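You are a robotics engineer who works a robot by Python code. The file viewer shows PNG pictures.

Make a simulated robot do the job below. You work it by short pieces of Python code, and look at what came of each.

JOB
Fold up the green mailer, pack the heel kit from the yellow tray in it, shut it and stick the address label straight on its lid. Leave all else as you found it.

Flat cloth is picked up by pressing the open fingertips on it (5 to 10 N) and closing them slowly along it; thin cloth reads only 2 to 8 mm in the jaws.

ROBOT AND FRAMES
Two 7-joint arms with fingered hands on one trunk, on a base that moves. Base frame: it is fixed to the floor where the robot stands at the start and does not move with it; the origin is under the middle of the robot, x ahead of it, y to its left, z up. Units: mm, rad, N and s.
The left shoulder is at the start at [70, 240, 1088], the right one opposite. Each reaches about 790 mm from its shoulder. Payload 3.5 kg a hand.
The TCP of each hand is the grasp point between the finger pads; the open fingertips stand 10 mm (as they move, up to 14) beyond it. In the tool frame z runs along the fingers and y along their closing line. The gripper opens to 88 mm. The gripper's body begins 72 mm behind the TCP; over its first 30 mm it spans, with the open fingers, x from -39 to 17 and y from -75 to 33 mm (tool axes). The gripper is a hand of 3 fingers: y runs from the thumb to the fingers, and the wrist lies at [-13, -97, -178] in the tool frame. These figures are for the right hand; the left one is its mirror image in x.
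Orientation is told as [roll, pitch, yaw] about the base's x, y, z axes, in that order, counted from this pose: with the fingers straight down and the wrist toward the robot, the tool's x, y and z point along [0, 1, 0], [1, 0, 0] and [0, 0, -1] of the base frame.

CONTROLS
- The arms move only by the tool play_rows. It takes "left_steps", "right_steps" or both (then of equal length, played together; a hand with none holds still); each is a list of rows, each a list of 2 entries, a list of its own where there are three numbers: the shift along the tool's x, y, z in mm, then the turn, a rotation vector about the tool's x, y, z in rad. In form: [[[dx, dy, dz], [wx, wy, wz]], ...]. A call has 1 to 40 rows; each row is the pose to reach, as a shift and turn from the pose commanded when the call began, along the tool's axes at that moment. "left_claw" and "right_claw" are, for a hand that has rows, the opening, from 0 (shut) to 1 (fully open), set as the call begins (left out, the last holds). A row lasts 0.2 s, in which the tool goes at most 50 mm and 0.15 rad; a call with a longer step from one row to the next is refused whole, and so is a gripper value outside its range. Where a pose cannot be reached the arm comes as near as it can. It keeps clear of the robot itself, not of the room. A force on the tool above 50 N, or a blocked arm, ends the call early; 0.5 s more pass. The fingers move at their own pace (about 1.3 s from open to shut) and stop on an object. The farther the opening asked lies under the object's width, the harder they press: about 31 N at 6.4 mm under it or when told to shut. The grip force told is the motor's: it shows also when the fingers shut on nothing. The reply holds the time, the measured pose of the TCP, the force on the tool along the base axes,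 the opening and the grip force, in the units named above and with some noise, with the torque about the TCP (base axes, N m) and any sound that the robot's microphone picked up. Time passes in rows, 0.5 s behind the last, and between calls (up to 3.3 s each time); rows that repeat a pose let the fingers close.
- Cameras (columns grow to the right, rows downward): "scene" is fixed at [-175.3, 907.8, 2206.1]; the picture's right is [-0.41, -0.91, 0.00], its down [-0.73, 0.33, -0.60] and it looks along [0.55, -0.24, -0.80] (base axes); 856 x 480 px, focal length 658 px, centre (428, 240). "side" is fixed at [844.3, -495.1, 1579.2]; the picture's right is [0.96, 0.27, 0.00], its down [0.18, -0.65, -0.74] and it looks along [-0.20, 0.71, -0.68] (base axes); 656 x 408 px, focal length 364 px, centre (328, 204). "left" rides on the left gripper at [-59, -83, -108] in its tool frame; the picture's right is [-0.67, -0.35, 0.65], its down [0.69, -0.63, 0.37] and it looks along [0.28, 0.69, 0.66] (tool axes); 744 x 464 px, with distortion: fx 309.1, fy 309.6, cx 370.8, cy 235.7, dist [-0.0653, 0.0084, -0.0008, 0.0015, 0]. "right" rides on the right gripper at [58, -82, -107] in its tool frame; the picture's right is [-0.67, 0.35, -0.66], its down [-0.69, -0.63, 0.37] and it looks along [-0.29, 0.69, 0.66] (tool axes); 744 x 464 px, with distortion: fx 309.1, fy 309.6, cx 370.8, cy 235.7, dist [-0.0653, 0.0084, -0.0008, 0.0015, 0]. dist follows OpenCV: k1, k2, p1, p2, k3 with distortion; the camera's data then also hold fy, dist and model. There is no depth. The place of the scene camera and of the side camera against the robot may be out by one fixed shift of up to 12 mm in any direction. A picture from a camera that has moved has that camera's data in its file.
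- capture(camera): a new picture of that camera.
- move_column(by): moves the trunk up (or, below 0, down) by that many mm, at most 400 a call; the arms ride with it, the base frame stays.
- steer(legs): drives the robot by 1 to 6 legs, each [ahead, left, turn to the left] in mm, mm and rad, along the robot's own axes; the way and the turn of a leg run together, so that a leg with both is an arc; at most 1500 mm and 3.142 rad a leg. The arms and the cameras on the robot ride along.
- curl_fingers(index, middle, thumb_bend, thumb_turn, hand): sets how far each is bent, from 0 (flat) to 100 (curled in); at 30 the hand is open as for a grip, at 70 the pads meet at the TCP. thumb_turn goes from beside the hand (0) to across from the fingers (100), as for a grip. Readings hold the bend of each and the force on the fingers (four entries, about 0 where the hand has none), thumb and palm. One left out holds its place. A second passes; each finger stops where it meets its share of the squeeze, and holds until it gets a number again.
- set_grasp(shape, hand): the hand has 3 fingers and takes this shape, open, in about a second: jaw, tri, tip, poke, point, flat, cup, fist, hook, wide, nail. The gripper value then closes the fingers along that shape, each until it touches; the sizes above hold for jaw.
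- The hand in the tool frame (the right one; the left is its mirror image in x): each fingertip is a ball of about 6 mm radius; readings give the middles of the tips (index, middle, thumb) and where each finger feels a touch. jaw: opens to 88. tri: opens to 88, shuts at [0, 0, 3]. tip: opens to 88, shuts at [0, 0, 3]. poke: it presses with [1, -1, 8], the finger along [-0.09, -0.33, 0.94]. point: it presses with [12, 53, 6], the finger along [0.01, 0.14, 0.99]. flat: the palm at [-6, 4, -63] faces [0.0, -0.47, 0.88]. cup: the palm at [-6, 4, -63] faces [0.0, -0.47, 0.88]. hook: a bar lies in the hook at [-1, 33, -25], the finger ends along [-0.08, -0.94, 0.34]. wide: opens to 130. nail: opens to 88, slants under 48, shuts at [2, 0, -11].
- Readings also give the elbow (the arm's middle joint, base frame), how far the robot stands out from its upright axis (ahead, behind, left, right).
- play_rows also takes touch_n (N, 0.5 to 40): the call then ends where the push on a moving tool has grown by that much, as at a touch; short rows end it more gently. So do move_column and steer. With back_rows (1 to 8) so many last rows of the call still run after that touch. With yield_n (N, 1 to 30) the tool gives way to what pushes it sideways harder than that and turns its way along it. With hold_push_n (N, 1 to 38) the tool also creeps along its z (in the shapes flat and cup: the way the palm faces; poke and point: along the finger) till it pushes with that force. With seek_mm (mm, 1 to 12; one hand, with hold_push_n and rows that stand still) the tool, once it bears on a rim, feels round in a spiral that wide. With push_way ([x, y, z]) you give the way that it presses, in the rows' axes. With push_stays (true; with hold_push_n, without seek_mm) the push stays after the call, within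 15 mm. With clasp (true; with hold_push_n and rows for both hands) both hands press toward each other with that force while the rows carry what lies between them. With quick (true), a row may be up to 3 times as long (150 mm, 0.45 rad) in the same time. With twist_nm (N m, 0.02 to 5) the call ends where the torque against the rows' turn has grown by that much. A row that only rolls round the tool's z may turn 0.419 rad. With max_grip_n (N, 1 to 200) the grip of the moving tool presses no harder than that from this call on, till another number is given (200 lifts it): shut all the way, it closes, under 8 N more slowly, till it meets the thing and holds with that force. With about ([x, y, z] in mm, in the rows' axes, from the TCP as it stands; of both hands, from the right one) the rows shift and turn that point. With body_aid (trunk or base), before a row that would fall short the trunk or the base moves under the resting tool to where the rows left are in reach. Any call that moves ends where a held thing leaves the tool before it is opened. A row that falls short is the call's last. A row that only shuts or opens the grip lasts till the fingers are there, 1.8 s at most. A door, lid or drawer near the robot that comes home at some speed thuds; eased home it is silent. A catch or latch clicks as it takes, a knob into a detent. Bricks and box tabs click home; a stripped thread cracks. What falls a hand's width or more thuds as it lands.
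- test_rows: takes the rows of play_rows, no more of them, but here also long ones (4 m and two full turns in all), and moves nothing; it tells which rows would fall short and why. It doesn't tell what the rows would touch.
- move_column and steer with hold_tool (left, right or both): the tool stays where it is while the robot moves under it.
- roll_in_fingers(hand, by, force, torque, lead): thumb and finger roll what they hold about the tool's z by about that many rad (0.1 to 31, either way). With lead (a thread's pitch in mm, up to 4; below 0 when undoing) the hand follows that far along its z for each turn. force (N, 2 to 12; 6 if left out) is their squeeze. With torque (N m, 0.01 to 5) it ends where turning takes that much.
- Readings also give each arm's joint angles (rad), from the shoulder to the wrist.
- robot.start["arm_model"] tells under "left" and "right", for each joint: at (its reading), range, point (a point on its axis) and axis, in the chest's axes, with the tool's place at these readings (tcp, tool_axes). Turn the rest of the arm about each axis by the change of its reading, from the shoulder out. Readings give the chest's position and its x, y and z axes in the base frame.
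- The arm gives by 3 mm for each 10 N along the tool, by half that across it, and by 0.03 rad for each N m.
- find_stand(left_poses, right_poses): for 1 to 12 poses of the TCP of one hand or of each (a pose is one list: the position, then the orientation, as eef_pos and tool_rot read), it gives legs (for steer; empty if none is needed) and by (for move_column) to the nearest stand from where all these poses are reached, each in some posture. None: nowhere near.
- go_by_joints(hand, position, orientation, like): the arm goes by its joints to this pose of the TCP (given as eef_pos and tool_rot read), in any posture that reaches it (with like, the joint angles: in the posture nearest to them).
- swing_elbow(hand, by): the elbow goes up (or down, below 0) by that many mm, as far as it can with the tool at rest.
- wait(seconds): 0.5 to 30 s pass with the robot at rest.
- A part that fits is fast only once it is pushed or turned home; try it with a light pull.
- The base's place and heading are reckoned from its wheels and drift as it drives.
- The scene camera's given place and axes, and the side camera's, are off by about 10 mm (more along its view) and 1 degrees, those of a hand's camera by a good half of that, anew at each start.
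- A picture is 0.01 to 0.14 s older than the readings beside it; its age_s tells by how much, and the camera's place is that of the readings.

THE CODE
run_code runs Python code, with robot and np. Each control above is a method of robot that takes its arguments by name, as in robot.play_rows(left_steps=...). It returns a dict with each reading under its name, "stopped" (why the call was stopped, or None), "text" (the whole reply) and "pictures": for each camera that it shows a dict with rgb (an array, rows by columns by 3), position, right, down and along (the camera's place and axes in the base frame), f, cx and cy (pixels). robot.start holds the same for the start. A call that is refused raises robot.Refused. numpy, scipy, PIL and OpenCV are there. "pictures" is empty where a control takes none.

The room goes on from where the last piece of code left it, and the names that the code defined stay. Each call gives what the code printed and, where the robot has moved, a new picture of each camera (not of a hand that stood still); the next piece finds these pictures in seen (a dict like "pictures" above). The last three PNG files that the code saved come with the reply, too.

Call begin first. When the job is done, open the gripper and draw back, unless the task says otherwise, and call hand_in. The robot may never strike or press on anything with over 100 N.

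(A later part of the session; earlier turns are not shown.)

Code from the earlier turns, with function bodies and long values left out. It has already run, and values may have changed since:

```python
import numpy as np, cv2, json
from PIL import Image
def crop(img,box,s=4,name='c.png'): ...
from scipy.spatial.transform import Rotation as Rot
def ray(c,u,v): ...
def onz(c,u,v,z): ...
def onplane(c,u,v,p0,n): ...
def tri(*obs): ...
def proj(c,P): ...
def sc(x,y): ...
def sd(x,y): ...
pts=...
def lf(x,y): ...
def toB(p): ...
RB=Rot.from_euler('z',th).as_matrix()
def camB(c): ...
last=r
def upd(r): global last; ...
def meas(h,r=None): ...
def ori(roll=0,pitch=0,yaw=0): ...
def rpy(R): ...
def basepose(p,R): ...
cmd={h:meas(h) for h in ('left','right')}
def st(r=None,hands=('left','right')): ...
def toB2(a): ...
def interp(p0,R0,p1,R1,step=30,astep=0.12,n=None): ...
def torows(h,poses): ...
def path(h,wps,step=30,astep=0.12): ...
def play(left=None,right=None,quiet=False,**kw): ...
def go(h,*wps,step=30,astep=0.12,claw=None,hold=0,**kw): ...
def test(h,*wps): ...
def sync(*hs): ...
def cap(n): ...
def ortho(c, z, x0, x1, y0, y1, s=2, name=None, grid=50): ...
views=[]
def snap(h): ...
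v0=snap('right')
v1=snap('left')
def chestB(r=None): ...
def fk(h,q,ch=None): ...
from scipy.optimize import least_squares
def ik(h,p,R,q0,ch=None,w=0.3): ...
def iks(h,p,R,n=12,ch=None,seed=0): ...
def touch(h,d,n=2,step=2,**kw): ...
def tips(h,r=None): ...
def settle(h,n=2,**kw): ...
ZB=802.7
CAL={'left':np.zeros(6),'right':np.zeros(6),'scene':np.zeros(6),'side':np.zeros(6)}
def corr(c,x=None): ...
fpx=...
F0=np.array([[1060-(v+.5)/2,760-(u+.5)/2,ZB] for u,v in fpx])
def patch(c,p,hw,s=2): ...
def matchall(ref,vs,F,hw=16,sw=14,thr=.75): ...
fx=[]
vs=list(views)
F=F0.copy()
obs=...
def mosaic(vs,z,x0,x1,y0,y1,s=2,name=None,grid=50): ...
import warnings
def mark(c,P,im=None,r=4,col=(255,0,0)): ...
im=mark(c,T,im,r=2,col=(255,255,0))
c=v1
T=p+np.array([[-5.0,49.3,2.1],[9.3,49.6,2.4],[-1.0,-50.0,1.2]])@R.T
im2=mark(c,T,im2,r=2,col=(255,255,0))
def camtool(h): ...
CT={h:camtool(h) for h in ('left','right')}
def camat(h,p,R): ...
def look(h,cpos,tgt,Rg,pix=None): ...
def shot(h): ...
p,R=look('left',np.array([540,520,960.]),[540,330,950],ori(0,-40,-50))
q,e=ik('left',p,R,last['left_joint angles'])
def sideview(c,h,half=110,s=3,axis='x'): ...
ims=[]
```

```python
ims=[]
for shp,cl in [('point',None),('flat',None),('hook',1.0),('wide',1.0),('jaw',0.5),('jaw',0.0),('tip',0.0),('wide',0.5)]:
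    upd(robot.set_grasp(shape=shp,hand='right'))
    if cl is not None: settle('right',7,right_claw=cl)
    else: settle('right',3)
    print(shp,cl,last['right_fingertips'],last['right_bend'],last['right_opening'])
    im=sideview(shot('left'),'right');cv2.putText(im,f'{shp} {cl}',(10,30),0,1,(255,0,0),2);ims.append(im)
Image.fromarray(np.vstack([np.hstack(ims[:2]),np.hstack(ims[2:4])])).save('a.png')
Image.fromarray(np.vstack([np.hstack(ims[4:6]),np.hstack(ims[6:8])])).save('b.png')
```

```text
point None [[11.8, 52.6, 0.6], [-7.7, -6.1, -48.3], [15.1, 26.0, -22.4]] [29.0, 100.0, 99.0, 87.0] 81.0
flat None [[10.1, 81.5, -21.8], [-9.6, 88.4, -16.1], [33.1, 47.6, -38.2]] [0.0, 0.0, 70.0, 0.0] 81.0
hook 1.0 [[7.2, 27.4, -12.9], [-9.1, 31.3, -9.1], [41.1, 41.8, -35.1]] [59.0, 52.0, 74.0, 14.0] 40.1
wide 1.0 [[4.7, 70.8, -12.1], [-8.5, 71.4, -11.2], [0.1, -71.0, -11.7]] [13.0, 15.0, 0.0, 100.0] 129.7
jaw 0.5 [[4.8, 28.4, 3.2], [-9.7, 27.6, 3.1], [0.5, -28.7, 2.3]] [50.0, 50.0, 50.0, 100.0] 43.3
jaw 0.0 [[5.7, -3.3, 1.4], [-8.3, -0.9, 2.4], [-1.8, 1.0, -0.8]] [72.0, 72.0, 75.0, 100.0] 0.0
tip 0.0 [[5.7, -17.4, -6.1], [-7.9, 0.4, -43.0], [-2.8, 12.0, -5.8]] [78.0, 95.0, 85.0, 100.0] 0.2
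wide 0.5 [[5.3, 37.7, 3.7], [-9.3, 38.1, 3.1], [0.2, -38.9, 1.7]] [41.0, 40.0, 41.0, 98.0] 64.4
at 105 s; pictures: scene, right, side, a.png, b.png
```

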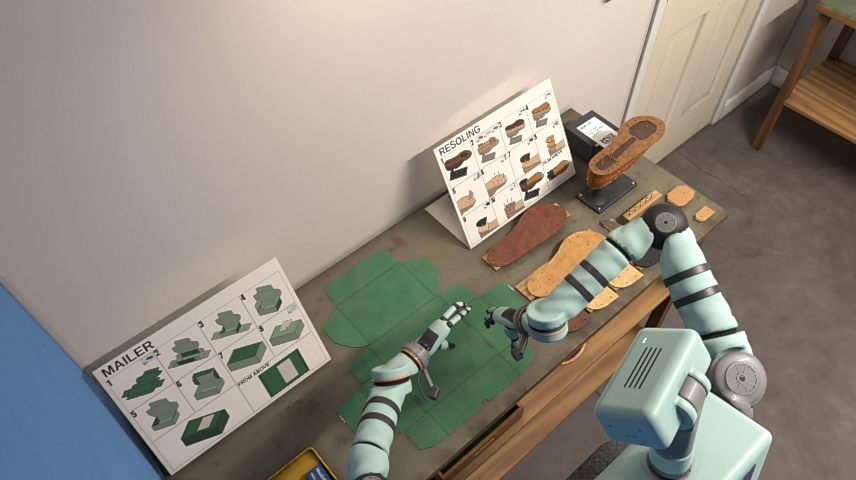

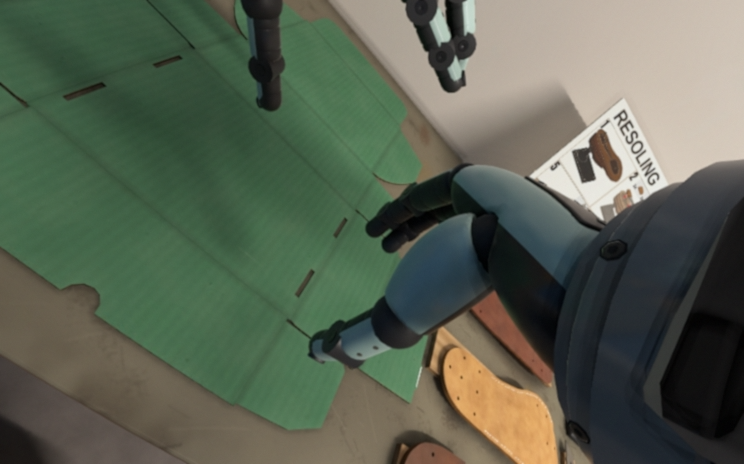

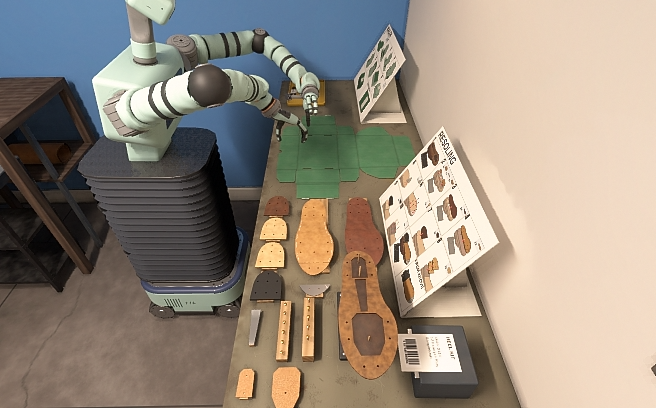

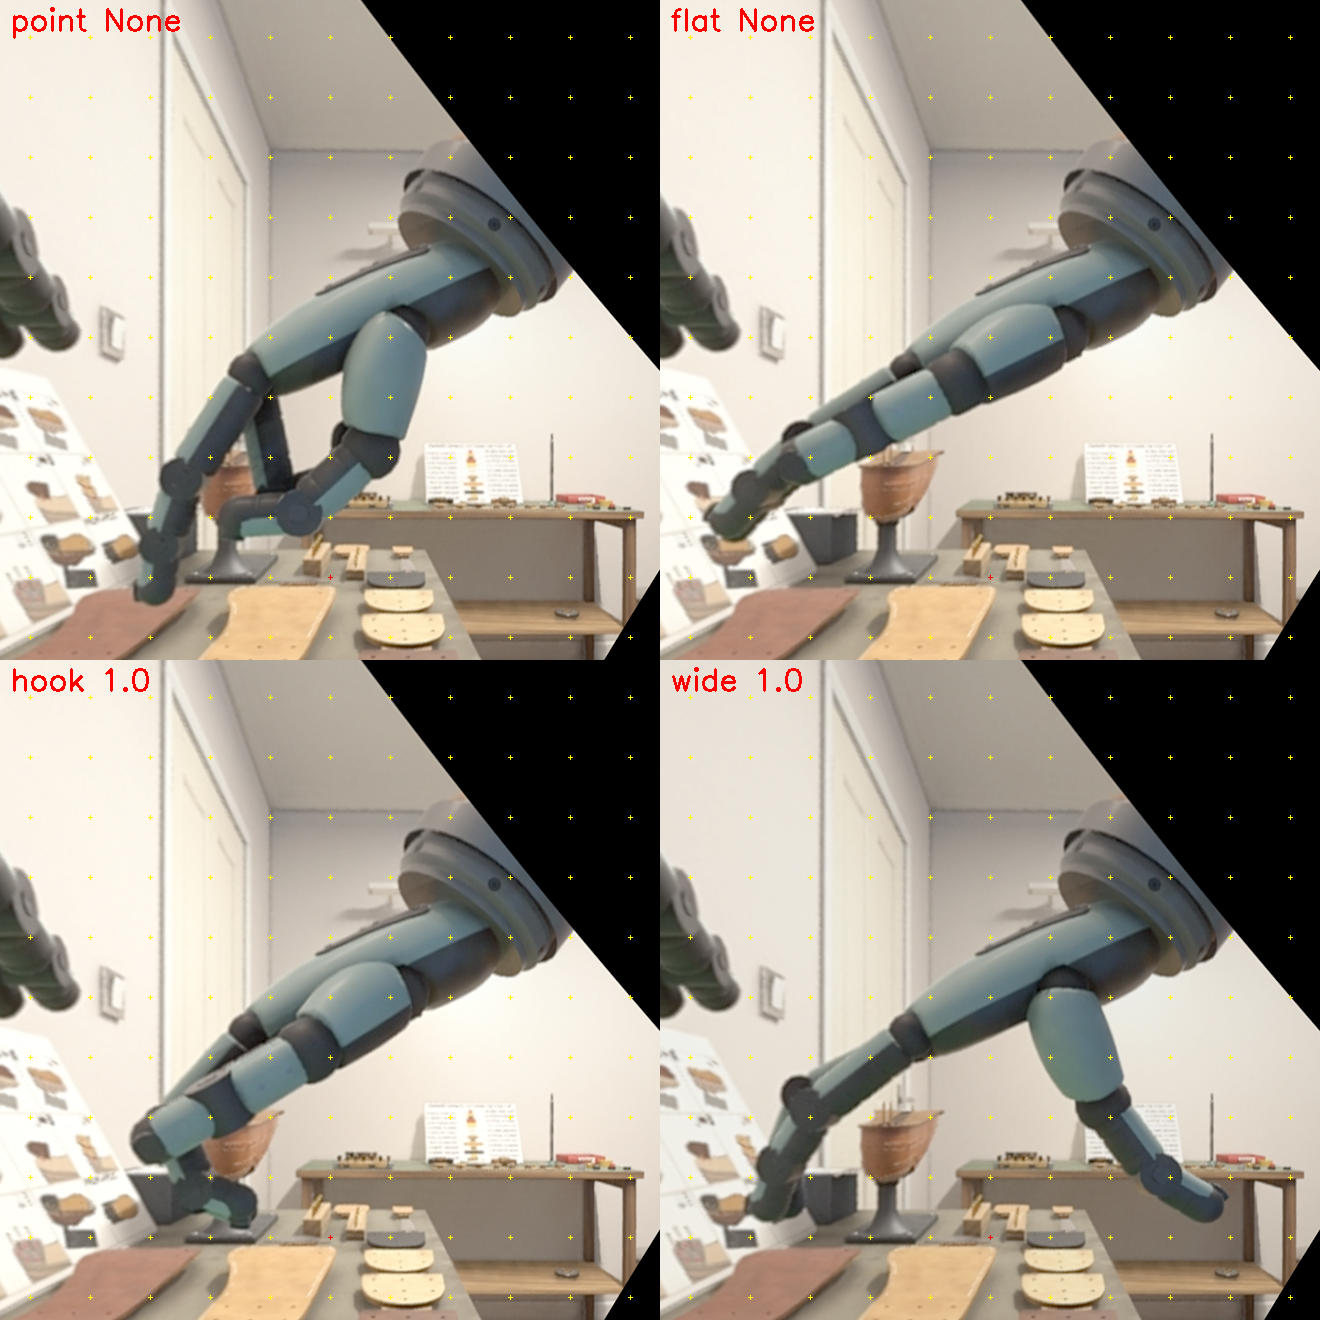

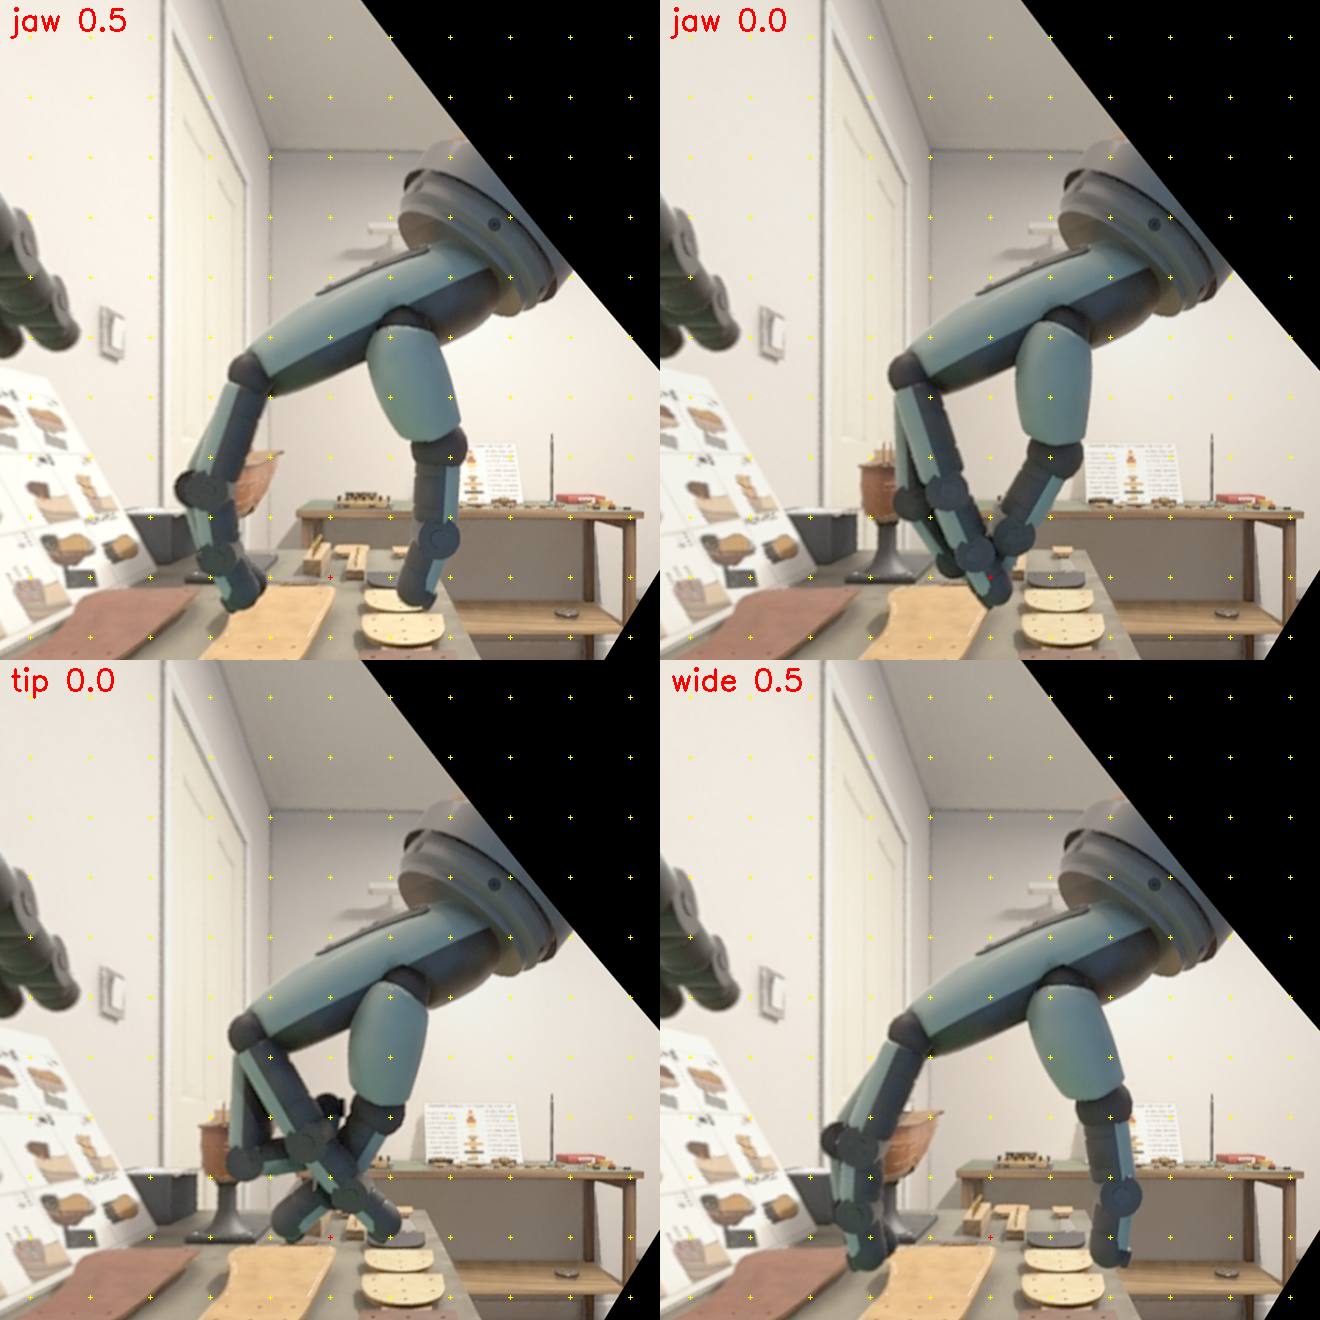

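```python
def shape(h,s,claw=None,n=5,**kw):
    upd(robot.set_grasp(shape=s,hand=h))
    if claw is not None: settle(h,n,**{h+'_claw':claw},**kw)
def curl(h,**kw): return upd(robot.curl_fingers(hand=h,**kw))
go('left',([620,520,960],None),([640,520,900],ori(0,0,-45)),quiet=True)
shape('left','poke')
go('left',([660,500,825],None),hold=1)
touch('left',[0,0,-20],3,step=1.5)
play(left=[cmd['left']]*5,hold_push_n=6,push_stays=True)
shape('right','nail',0.5)
print(last['right_fingertips'])
Rn=ori(0,-8,0)
def tcp_for(h,i,P,R,off=(0,0,0)): return np.array(P,float)-R@(np.array(last[h+'_fingertips'][i])+np.array(off))
go('right',(tcp_for('right',2,[485,370,860],Rn),Rn),(tcp_for('right',2,[485,370,818],Rn),Rn),hold=1)
touch('right',[0,0,-18],2,step=1.5)
print(tips('right'),last['right_touch'])
c=shot('right');crop(c['rgb'],(250,200,490,440),5,'a.png')
```

```text
t=112.4 stopped=None robotB [ 55.6 390.3   0. ] out [641.0, 264.0, 360.0, 400.0] trunk [-170.0, 284.0]
  left p [661.2 501.7 823.8] rpy [  0.4  -0.1 -45.4] F [-0.7 -0.1 -0.2] open 0.2 gf 0.1 ff [0.1, 0.0, 0.0, 0.1, 0.1, 0.1] elb [ 430.8  683.  1212.5]
  >> left joints allow a turn about the tool's z of: [1.396, -0.175]
t=115.0 stopped=stopped in row 10 (left hand): the force on the tool changed by as much as was asked; the commanded pose now lies on the row's line, as far along as the tool got robotB [ 55.6 390.3   0. ] out [641.0, 264.0, 360.0, 400.0] trunk [-169.0, 286.0]
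  left p [661.  499.  813.4] rpy [  0.4  -0.1 -45.4] F [ 0.2  0.4 -0.2] open 0.2 gf 0.1 ff [0.1, 0.0, 0.1, 0.0, 0.0, 0.1] elb [ 432.2  683.1 1202.9]
  >> left joints allow a turn about the tool's z of: [1.396, -2.443]
  >> stopped in row 10 (left hand): the force on the tool changed by as much as was asked; the commanded pose now lies on the row's line, as far along as the tool got
t=116.1 stopped=None robotB [ 55.6 390.3   0. ] out [641.0, 264.0, 361.0, 400.0] trunk [-169.0, 286.0]
  left p [661.4 498.9 812.3] rpy [  0.5  -0.1 -45.3] F [ 2.3 -0.5  4.2] open 0.2 gf 0.0 ff [5.9, 0.1, 0.0, 0.0, 0.0, 0.0] elb [ 434.2  684.  1204. ]
  >> left joints allow a turn about the tool's z of: [1.396, -2.443]
[[-0.1, 27.9, -10.5], [-6.8, -3.1, -40.1], [0.3, -29.1, -12.1]]
t=121.4 stopped=None robotB [ 55.6 390.3   0. ] out [640.0, 264.0, 362.0, 303.0] trunk [-169.0, 286.0]
  right p [513.6 369.  810.2] rpy [-0.2 -8.1 -0.2] F [-1.  -0.4  0.6] open 43.6 gf 0.0 ff [0.0, 0.0, 0.0, 0.1, 0.0, 0.0] elb [ 448.8  164.  1181.7]
  >> right joints allow a turn about the tool's z of: [5.061, -0.175]
t=123.8 stopped=stopped in row 9 (right hand): the force on the tool changed by as much as was asked; the commanded pose now lies on the row's line, as far along as the tool got robotB [ 55.6 390.3   0. ] out [641.0, 264.0, 361.0, 297.0] trunk [-171.0, 283.0]
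  right p [513.5 367.8 798.9] rpy [-0.2 -8.  -0.2] F [ 0.1 -0.   0.9] open 43.6 gf 0.0 ff [0.0, 0.0, 0.0, 0.0, 1.1, 0.1] elb [ 446.1  179.  1180.6]
  >> right joints allow a turn about the tool's z of: [5.061, 0.0]
  >> stopped in row 9 (right hand): the force on the tool changed by as much as was asked; the commanded pose now lies on the row's line, as far along as the tool got
[[539.7 367.7 813.2]
 [504.9 361.2 838.2]
 [484.6 368.2 807.3]] [None, None, [-2.2, -25.2, -3.7]]
at 124 s; pictures: scene, right, left, side, a.png
```

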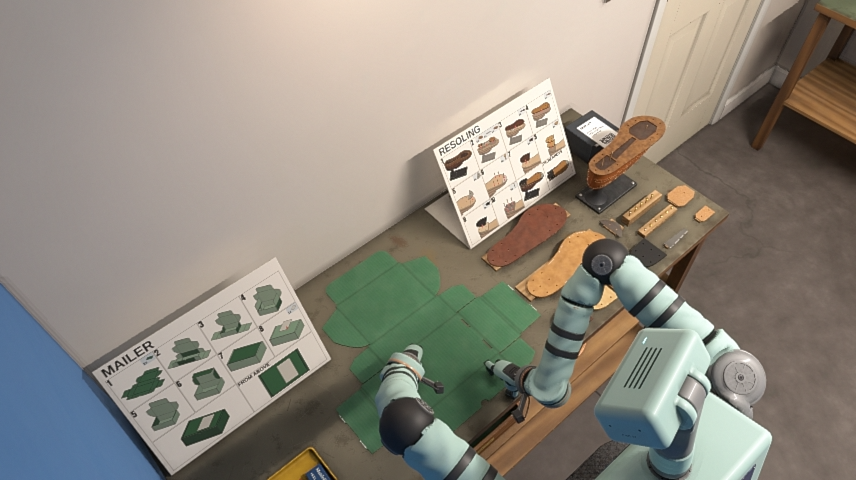

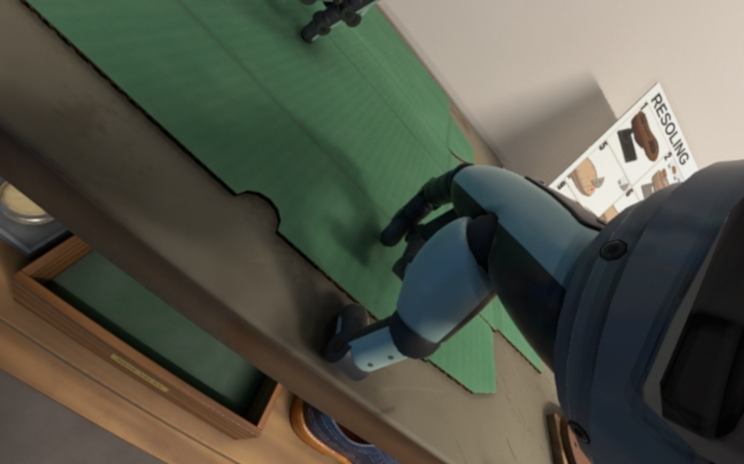

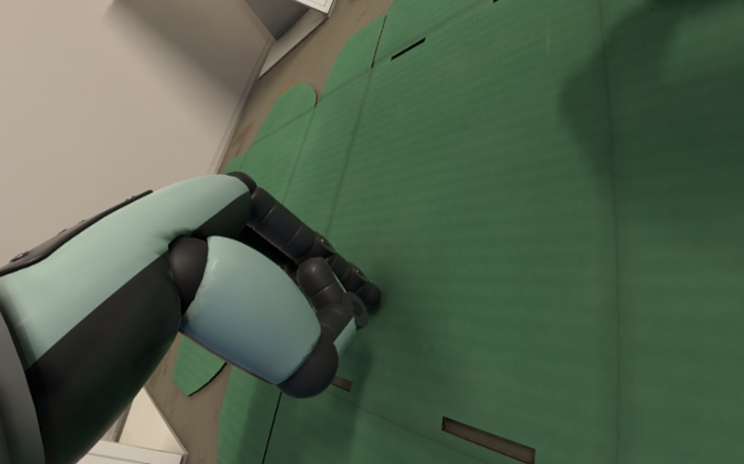

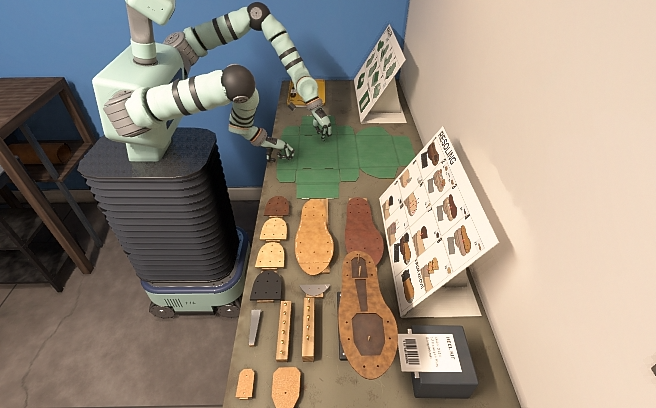

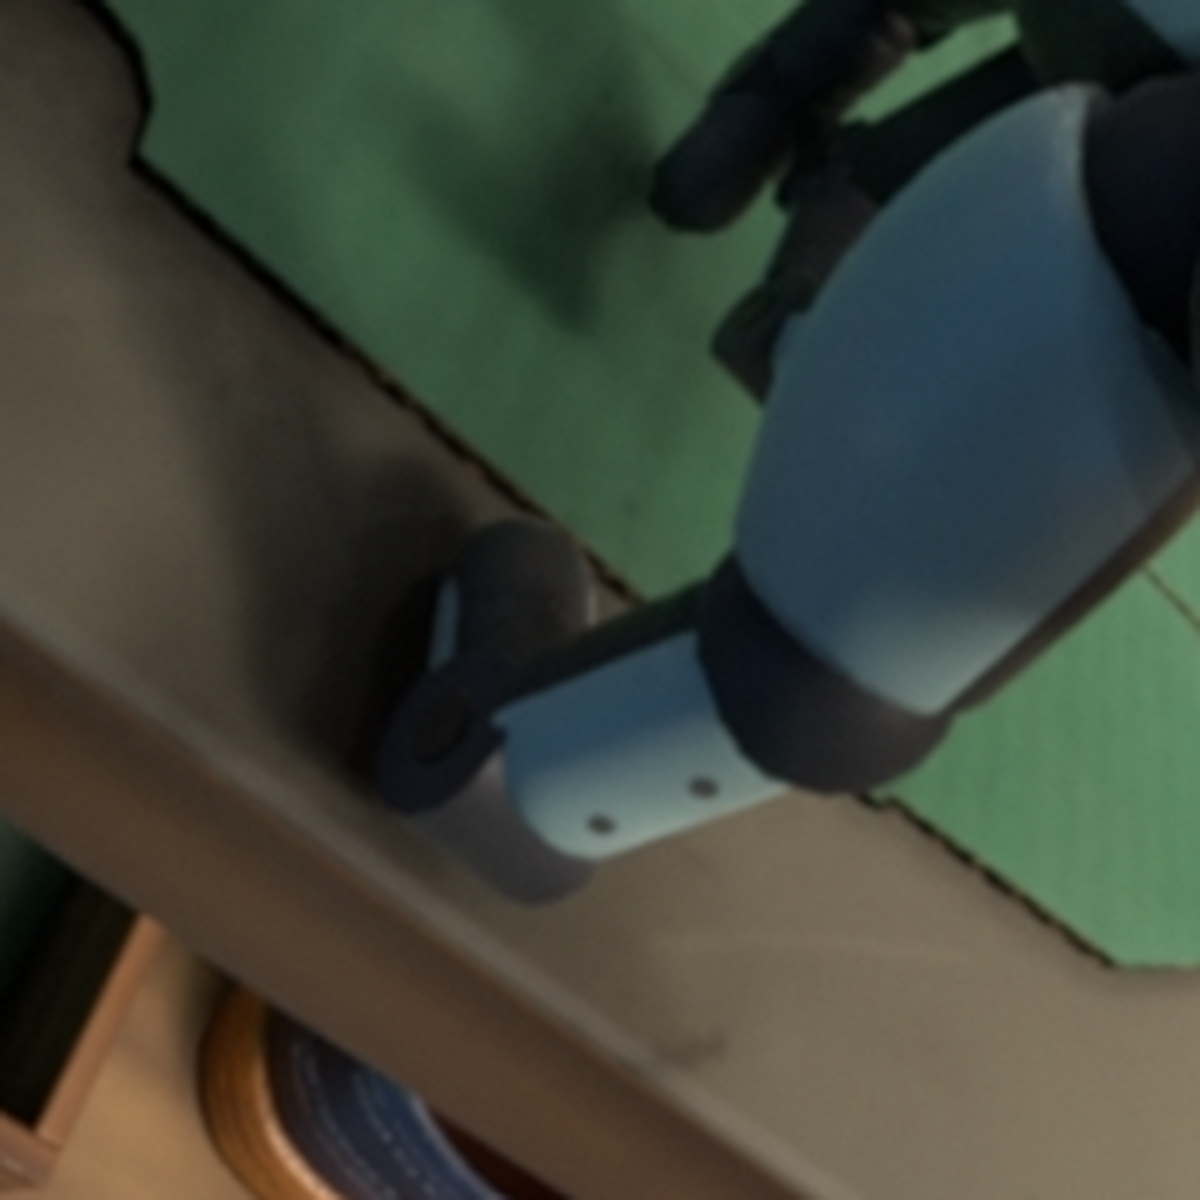

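```python
def rel(h,d,step=2,hold=0,**kw):
    p,R=cmd[h];ps=interp(p,R,p+np.array(d,float),R,step)
    return play(**{h:ps+[ps[-1]]*hold},**kw)
def force(h): return RB.T@np.array(last[h+'_force'])
def touchW(h):
    p,R=meas(h);return [None if t is None else np.round(p+R@np.array(t),1).tolist() for t in last.get(h+'_touch',[None]*3)]
for i in range(6):
    rel('right',[5 if i==0 else 2,0,0],step=1,hold=3,quiet=True)
    print(tips('right')[2],force('right'),last['right_finger forces'],touchW('right'),force('left'))
    if abs(force('right')[0])>5: break
c=shot('right');crop(c['rgb'],(250,200,490,440),5,'a.png')
```

```text
[490.4 369.  807.7] [-0.4  0.5  3.4] [0.0, 0.0, 0.1, 0.0, 3.3, 0.0] [None, None, [492.5, 366.0, 801.2]] [-0.8  0.8  8. ]
[490.7 369.6 806.9] [-0.  -1.9  3.5] [0.0, 0.0, 0.0, 0.0, 3.4, 0.0] [None, None, [495.7, 365.8, 799.8]] [-2.   2.7  8.4]
[492.9 370.7 804.6] [-1.3 -0.   3.7] [0.1, 0.0, 0.1, 0.0, 3.1, 0.1] [None, None, [498.1, 368.3, 799.7]] [-3.5  2.4  8.1]
[492.5 368.8 805.6] [-2.6 -0.1  2.9] [0.0, 0.0, 0.0, 0.0, 4.8, 0.0] [None, None, [497.4, 367.4, 802.0]] [-0.5  0.8  7.5]
[494.5 368.2 806.5] [-4.  -0.2  3.2] [0.1, 0.1, 0.1, 0.0, 6.1, 0.0] [None, None, [498.7, 367.1, 802.6]] [ 2.  -0.1  6.6]
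[498.6 367.5 806.6] [-4.3 -2.1  3.8] [0.0, 0.0, 0.1, 0.1, 5.7, 0.1] [None, None, [502.1, 368.1, 802.3]] [ 2.7 -0.1  6.9]
at 133 s; pictures: scene, right, side, a.png
```

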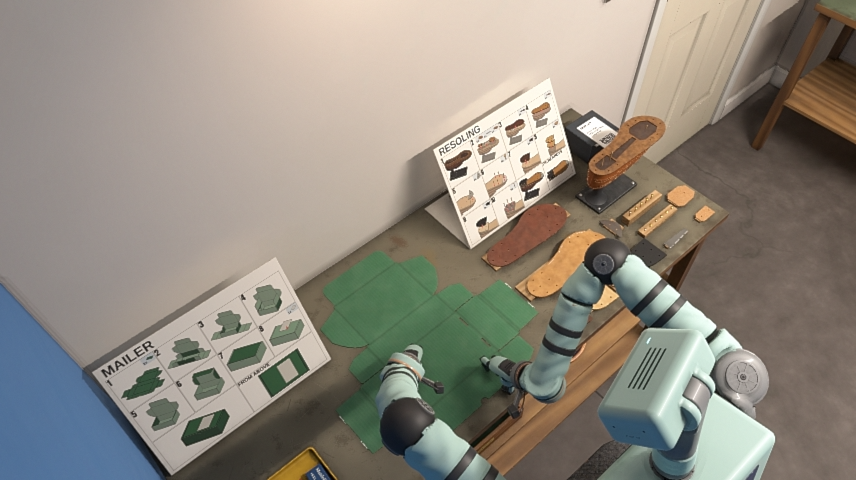

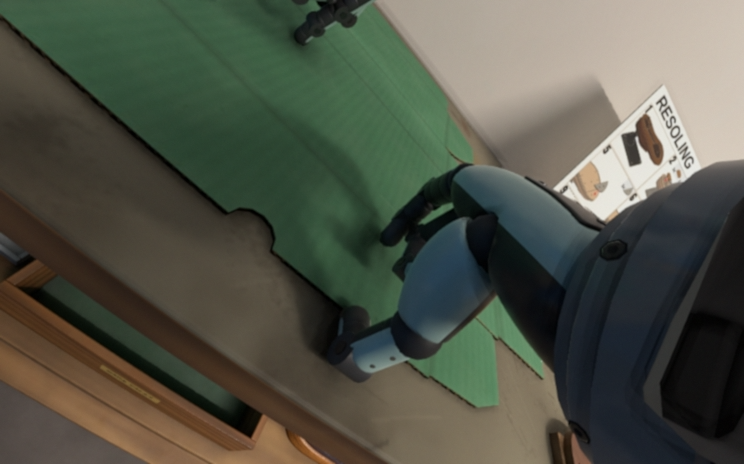

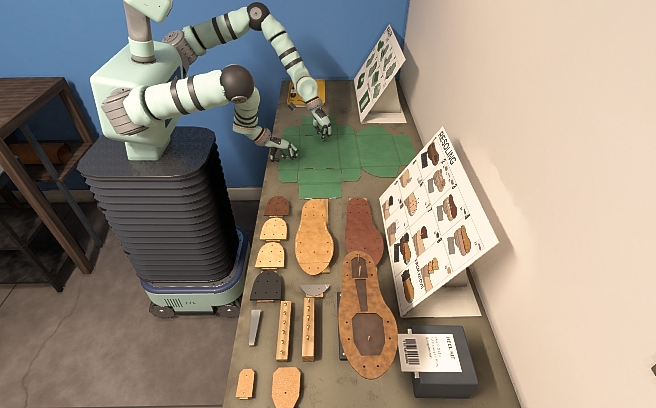

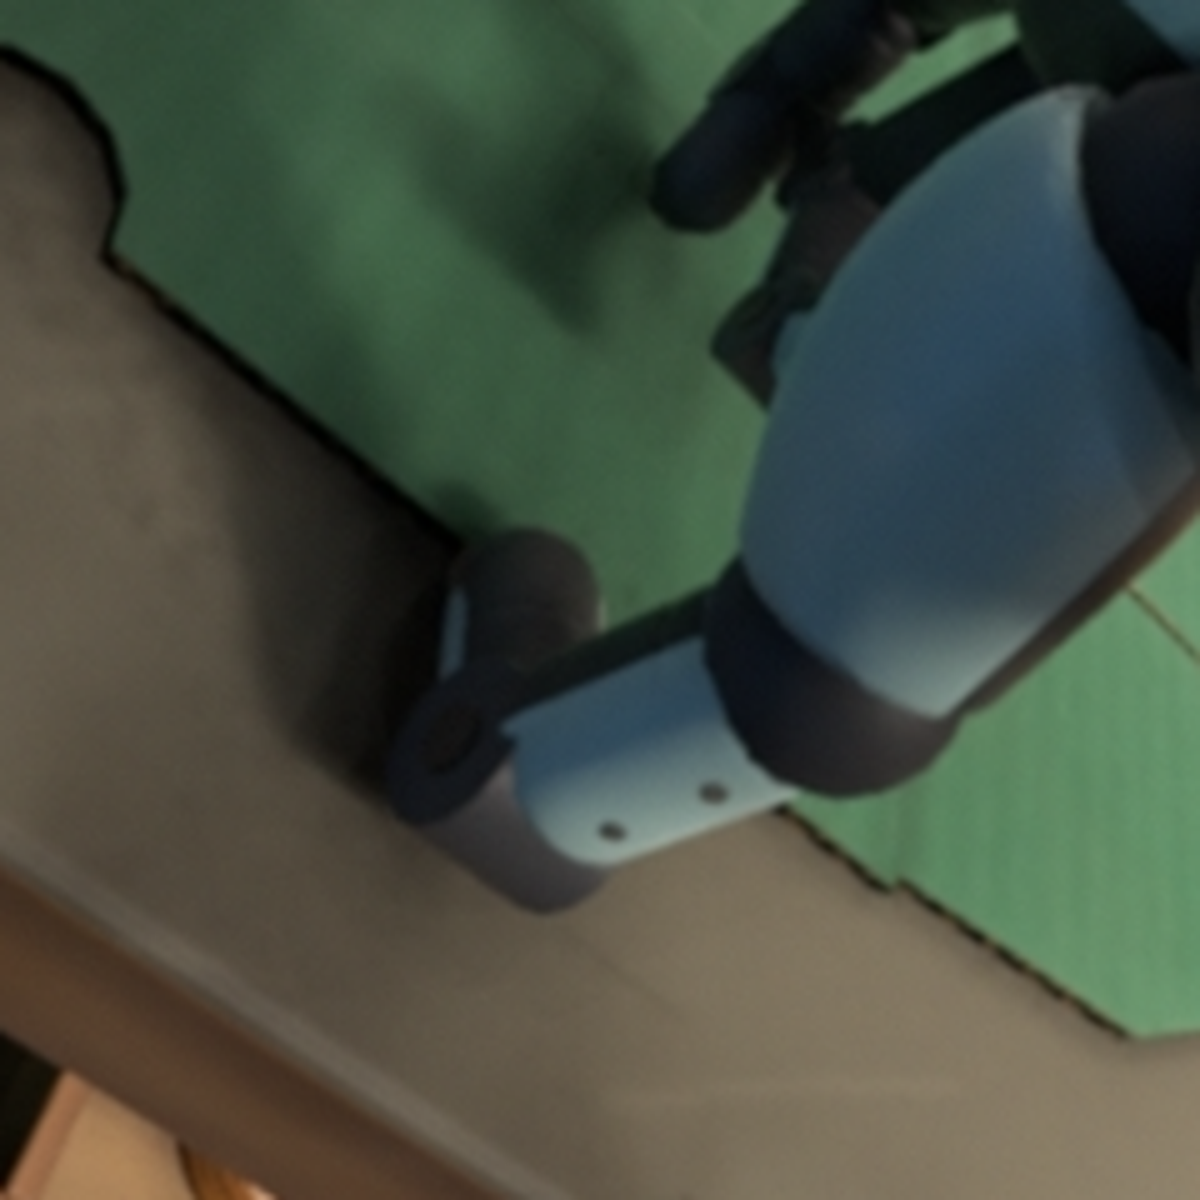

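```python
ims=[]
for i in range(4):
    rel('right',[0.5,0,2.5],step=1,hold=2,quiet=True)
    print(tips('right')[2],force('right'),last['right_finger forces'],touchW('right'),force('left'))
    c=shot('right');ims.append(c['rgb'][170:440,180:490])
crop(np.vstack([np.hstack(ims[:2]),np.hstack(ims[2:])]),(0,0,620,540),2,'a.png')
```

```text
[498.5 368.3 807.9] [-3.3 -0.6 -0.6] [0.1, 0.0, 0.0, 0.0, 3.1, 0.0] [None, None, [502.5, 366.8, 801.3]] [ 2.6 -0.1  5.5]
[500.6 368.9 809.1] [-1.9 -0.1 -1.2] [0.0, 0.1, 0.0, 0.1, 1.5, 0.1] [None, None, [505.0, 364.9, 804.0]] [ 0.7 -0.3  6.5]
[499.  369.1 812.6] [-0.1  0.1  0.1] [0.1, 0.1, 0.0, 0.1, 0.0, 0.0] [None, None, None] [ 1.1 -0.4  7. ]
[499.3 368.3 815.2] [-0.2  0.8  0. ] [0.1, 0.1, 0.0, 0.0, 0.0, 0.1] [None, None, None] [ 0.2 -0.2  6.2]
at 138 s; pictures: scene, right, side, a.png
```

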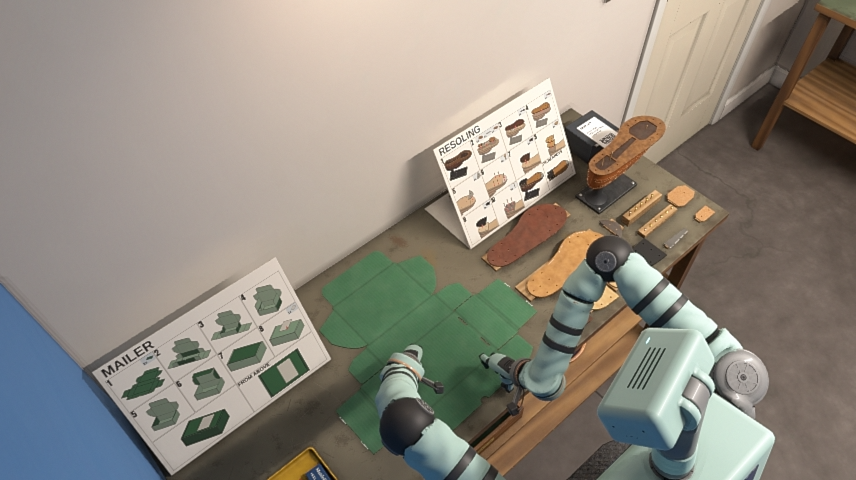

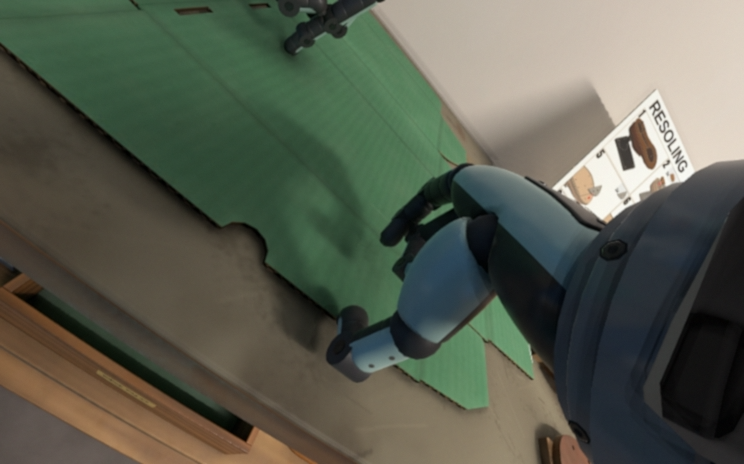

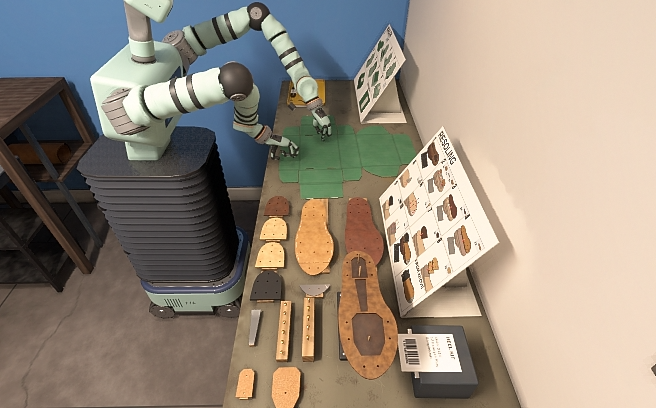

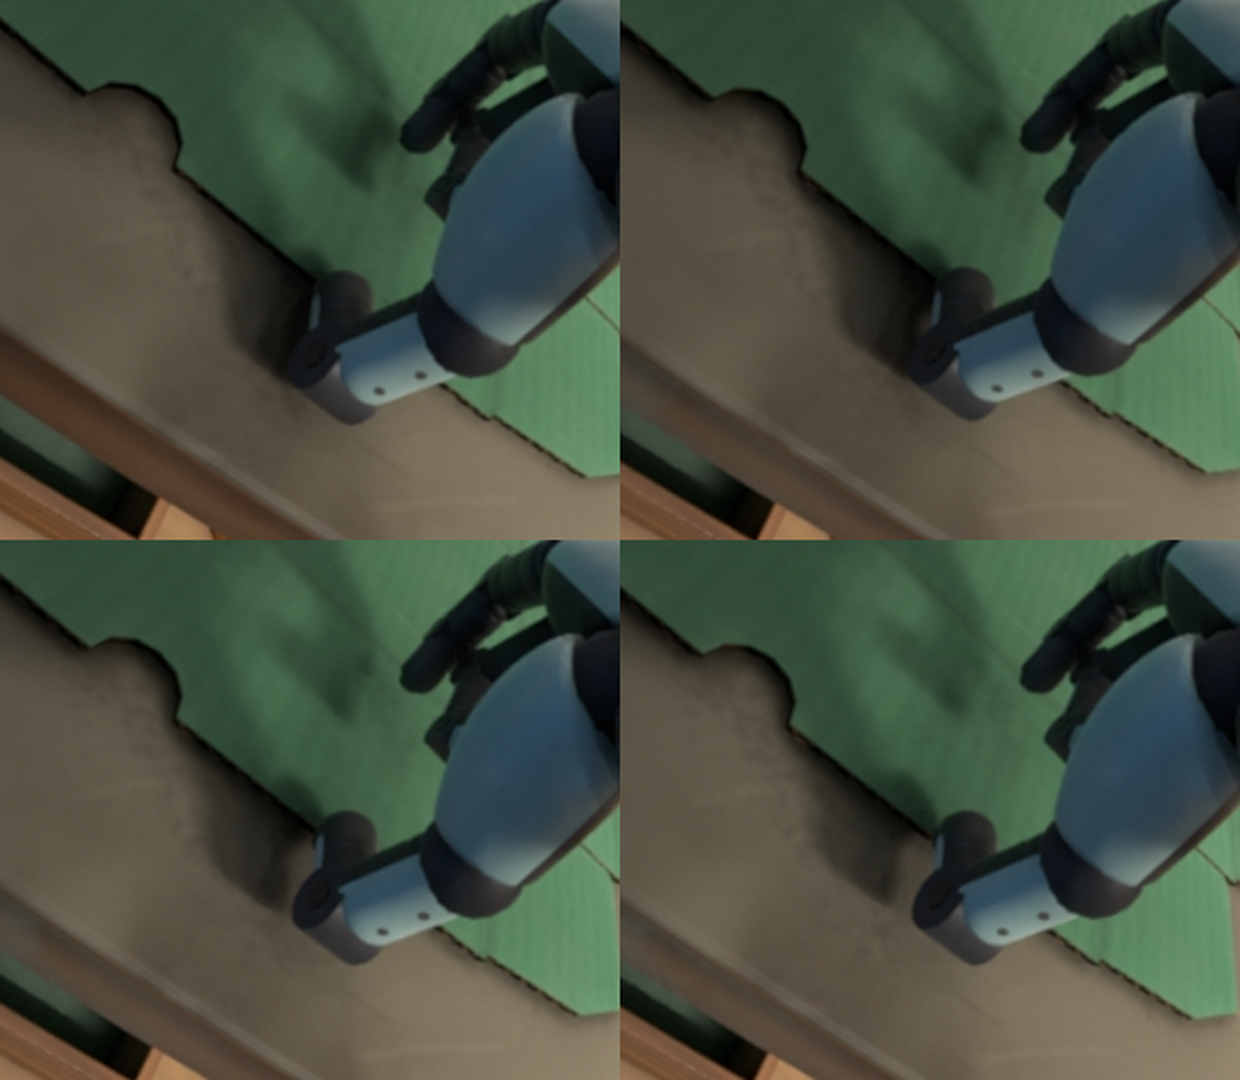

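```python
HD,HW=74.2,116.7
def Tm(R=np.eye(3),t=(0,0,0)):
    M=np.eye(4);M[:3,:3]=R;M[:3,3]=t;return M
def Rz(a): return Rot.from_euler('z',a,degrees=True).as_matrix()
def Ry(a): return Rot.from_euler('y',a,degrees=True).as_matrix()
def Rx(a): return Rot.from_euler('x',a,degrees=True).as_matrix()
def rect(l,h,h2=None): h2=h2 or h;return [(0,-h),(l,-h2),(l,h2),(0,h)]
def mir(pl): return [(a,-b) for a,b in pl]
notch=[(72.5-11*np.cos(a),11*np.sin(a)) for a in np.linspace(-np.pi/2,np.pi/2,7)]
ear=[(0,4),(67,4),(70,8),(70,56),(46,69),(0,71)]
wing=[(0,2),(12,4),(22,11),(38,26),(54,47),(64,66),(64,117),(0,139)]
# name:(parent, origin in parent, direction in parent (deg), polygon); x runs away from the crease, z is the inner face
PAN={'base':(None,None,0,[(-HD,-HW),(HD,-HW),(HD,HW),(-HD,HW)]),
'F':('base',(-HD,0),180,[(0,-113.3),(72.5,-113.3)]+notch+[(72.5,113.3),(0,113.3)]),
'B':('base',(HD,0),0,rect(73.5,113.3)),
'FL':('F',(0,-113.3),-90,ear),'FR':('F',(0,113.3),90,mir(ear)),
'BL':('B',(0,113.3),90,mir(ear)),'BR':('B',(0,-113.3),-90,ear),
'lid':('B',(73.5,0),0,rect(146.5,105.7)),
'T':('lid',(146.5,0),0,[(0,-101),(52,-101),(64,-96),(69.5,-85),(69.5,85),(64,96),(52,101),(0,101)]),
'WL':('lid',(0,105.7),90,mir(wing)),'WR':('lid',(0,-105.7),-90,wing),
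'L':('base',(0,HW),90,rect(72.5,75.5)),'R':('base',(0,-HW),-90,rect(72.5,75.5)),
'Lr':('L',(72.5,0),0,rect(7,71.5)),'Rr':('R',(72.5,0),0,rect(7,71.5)),
'Li':('Lr',(7,0),0,rect(71,71.5,69)),'Ri':('Rr',(7,0),0,rect(71,71.5,69))}
S={k:0. for k in PAN if k!='base'};S.update(x=644.3,y=427.9,yaw=0.3,z=802.2,pitch=0.,roll=0.)
def frames(S):
    T={'base':Tm(Rz(S['yaw'])@Ry(S['pitch'])@Rx(S['roll']),(S['x'],S['y'],S['z']))}
    for k,(par,o,d,pl) in PAN.items():
        if par: T[k]=T[par]@Tm(Rz(d)@Ry(-S[k]),(o[0],o[1],0))
    return T
def PP(k,x,y=0,z=0,S_=None): return (frames(S_ or S)[k]@np.array([x,y,z,1.]))[:3]
def polys(S):
    T=frames(S);return {k:(np.c_[np.array(PAN[k][3]),np.zeros(len(PAN[k][3])),np.ones(len(PAN[k][3]))]@T[k].T)[:,:3] for k in PAN}
slots=[[(a*24,b*108),(a*55,b*108),(a*55,b*112.6),(a*24,b*112.6)] for a in(1,-1) for b in (1,-1)]
def dense(pl,n=8):
    pl=np.vstack([pl,pl[:1]]);return np.vstack([np.linspace(pl[i],pl[i+1],n,endpoint=False) for i in range(len(pl)-1)]+[pl[:1]])
def overlay(c,S_=None,box=None,s=2,name=None,gamma=0.8,only=None):
    S_=S_ or S;box=box or (0,0,c['rgb'].shape[1],c['rgb'].shape[0])
    im=np.array(Image.fromarray(c['rgb']).crop(box).resize(((box[2]-box[0])*s,(box[3]-box[1])*s),Image.BICUBIC))
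    im=(255*(im/255.)**gamma).astype(np.uint8)
    pl=polys(S_);T=frames(S_)['base']
    for i,sl in enumerate(slots): pl['s%d'%i]=np.array([(T@np.array([a,b,0,1]))[:3] for a,b in sl])
    for k,p in pl.items():
        if only is not None and k not in only: continue
        d=dense(p);rel_=d-c['position'];ok=(rel_@c['along'])*2.0>np.linalg.norm(rel_,axis=1)
        q=(proj(c,d)+.5-box[:2])*s-.5
        col=(255,60,60) if k in('F','B','L','R','base') else (255,255,0) if k in('FL','FR','BL','BR','WL','WR','T') else (80,200,255)
        for i in range(len(q)-1):
            if ok[i] and ok[i+1]: cv2.line(im,tuple(np.round(q[i]*8).astype(int).tolist()),tuple(np.round(q[i+1]*8).astype(int).tolist()),col,1,cv2.LINE_AA,3)
    if name: Image.fromarray(im).save(name)
    return im
S_init=dict(S)
mp={'baseFL':PP('base',-HD,HW-2),'baseFR':PP('base',-HD,-HW+2),'baseBL':PP('base',HD,HW-2),'baseBR':PP('base',HD,-HW+2),'hingeL':PP('lid',0,108),'hingeR':PP('lid',0,-108),'lidL':PP('lid',146.5,104),'lidR':PP('lid',146.5,-104),
'innerRF':PP('Ri',71,-69),'innerRB':PP('Ri',71,69),'innerLF':PP('Li',71,69),'innerLB':PP('Li',71,-69)}
for j,c in enumerate(fx):
    f=lambda x:np.r_[np.concatenate([proj(corr(c,x),mp[k])[0]-pts[k][j][1:] for k in mp])/.6,x[:3]/12,x[3:]/.02]
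    s=least_squares(f,np.zeros(6),x_scale=[1,1,1,.001,.001,.001]);CAL[c['hand']]=s.x;print(np.round(s.x,4).tolist(),np.abs(s.fun[:24]*.6).mean())
def shot(h):
    if h in('left','right'): return corr(snap(h))
    c=cap(h);c['hand']=h;return corr(c)
overlay(corr(fx[0]),box=(300,230,560,480),s=4,name='a.png');overlay(corr(fx[1]),box=(260,90,430,210),s=6,name='b.png');overlay(corr(v0),box=(40,20,420,380),s=3,name='c.png')
```

```text
[1.1565, -9.0038, -14.0277, 0.0241, -0.0106, 0.0145] 0.5367151611308193
[2.6048, 4.7367, -11.9351, -0.0006, 0.0004, 0.005] 0.2997622063256582
at 138 s; pictures: a.png, b.png, c.png
```

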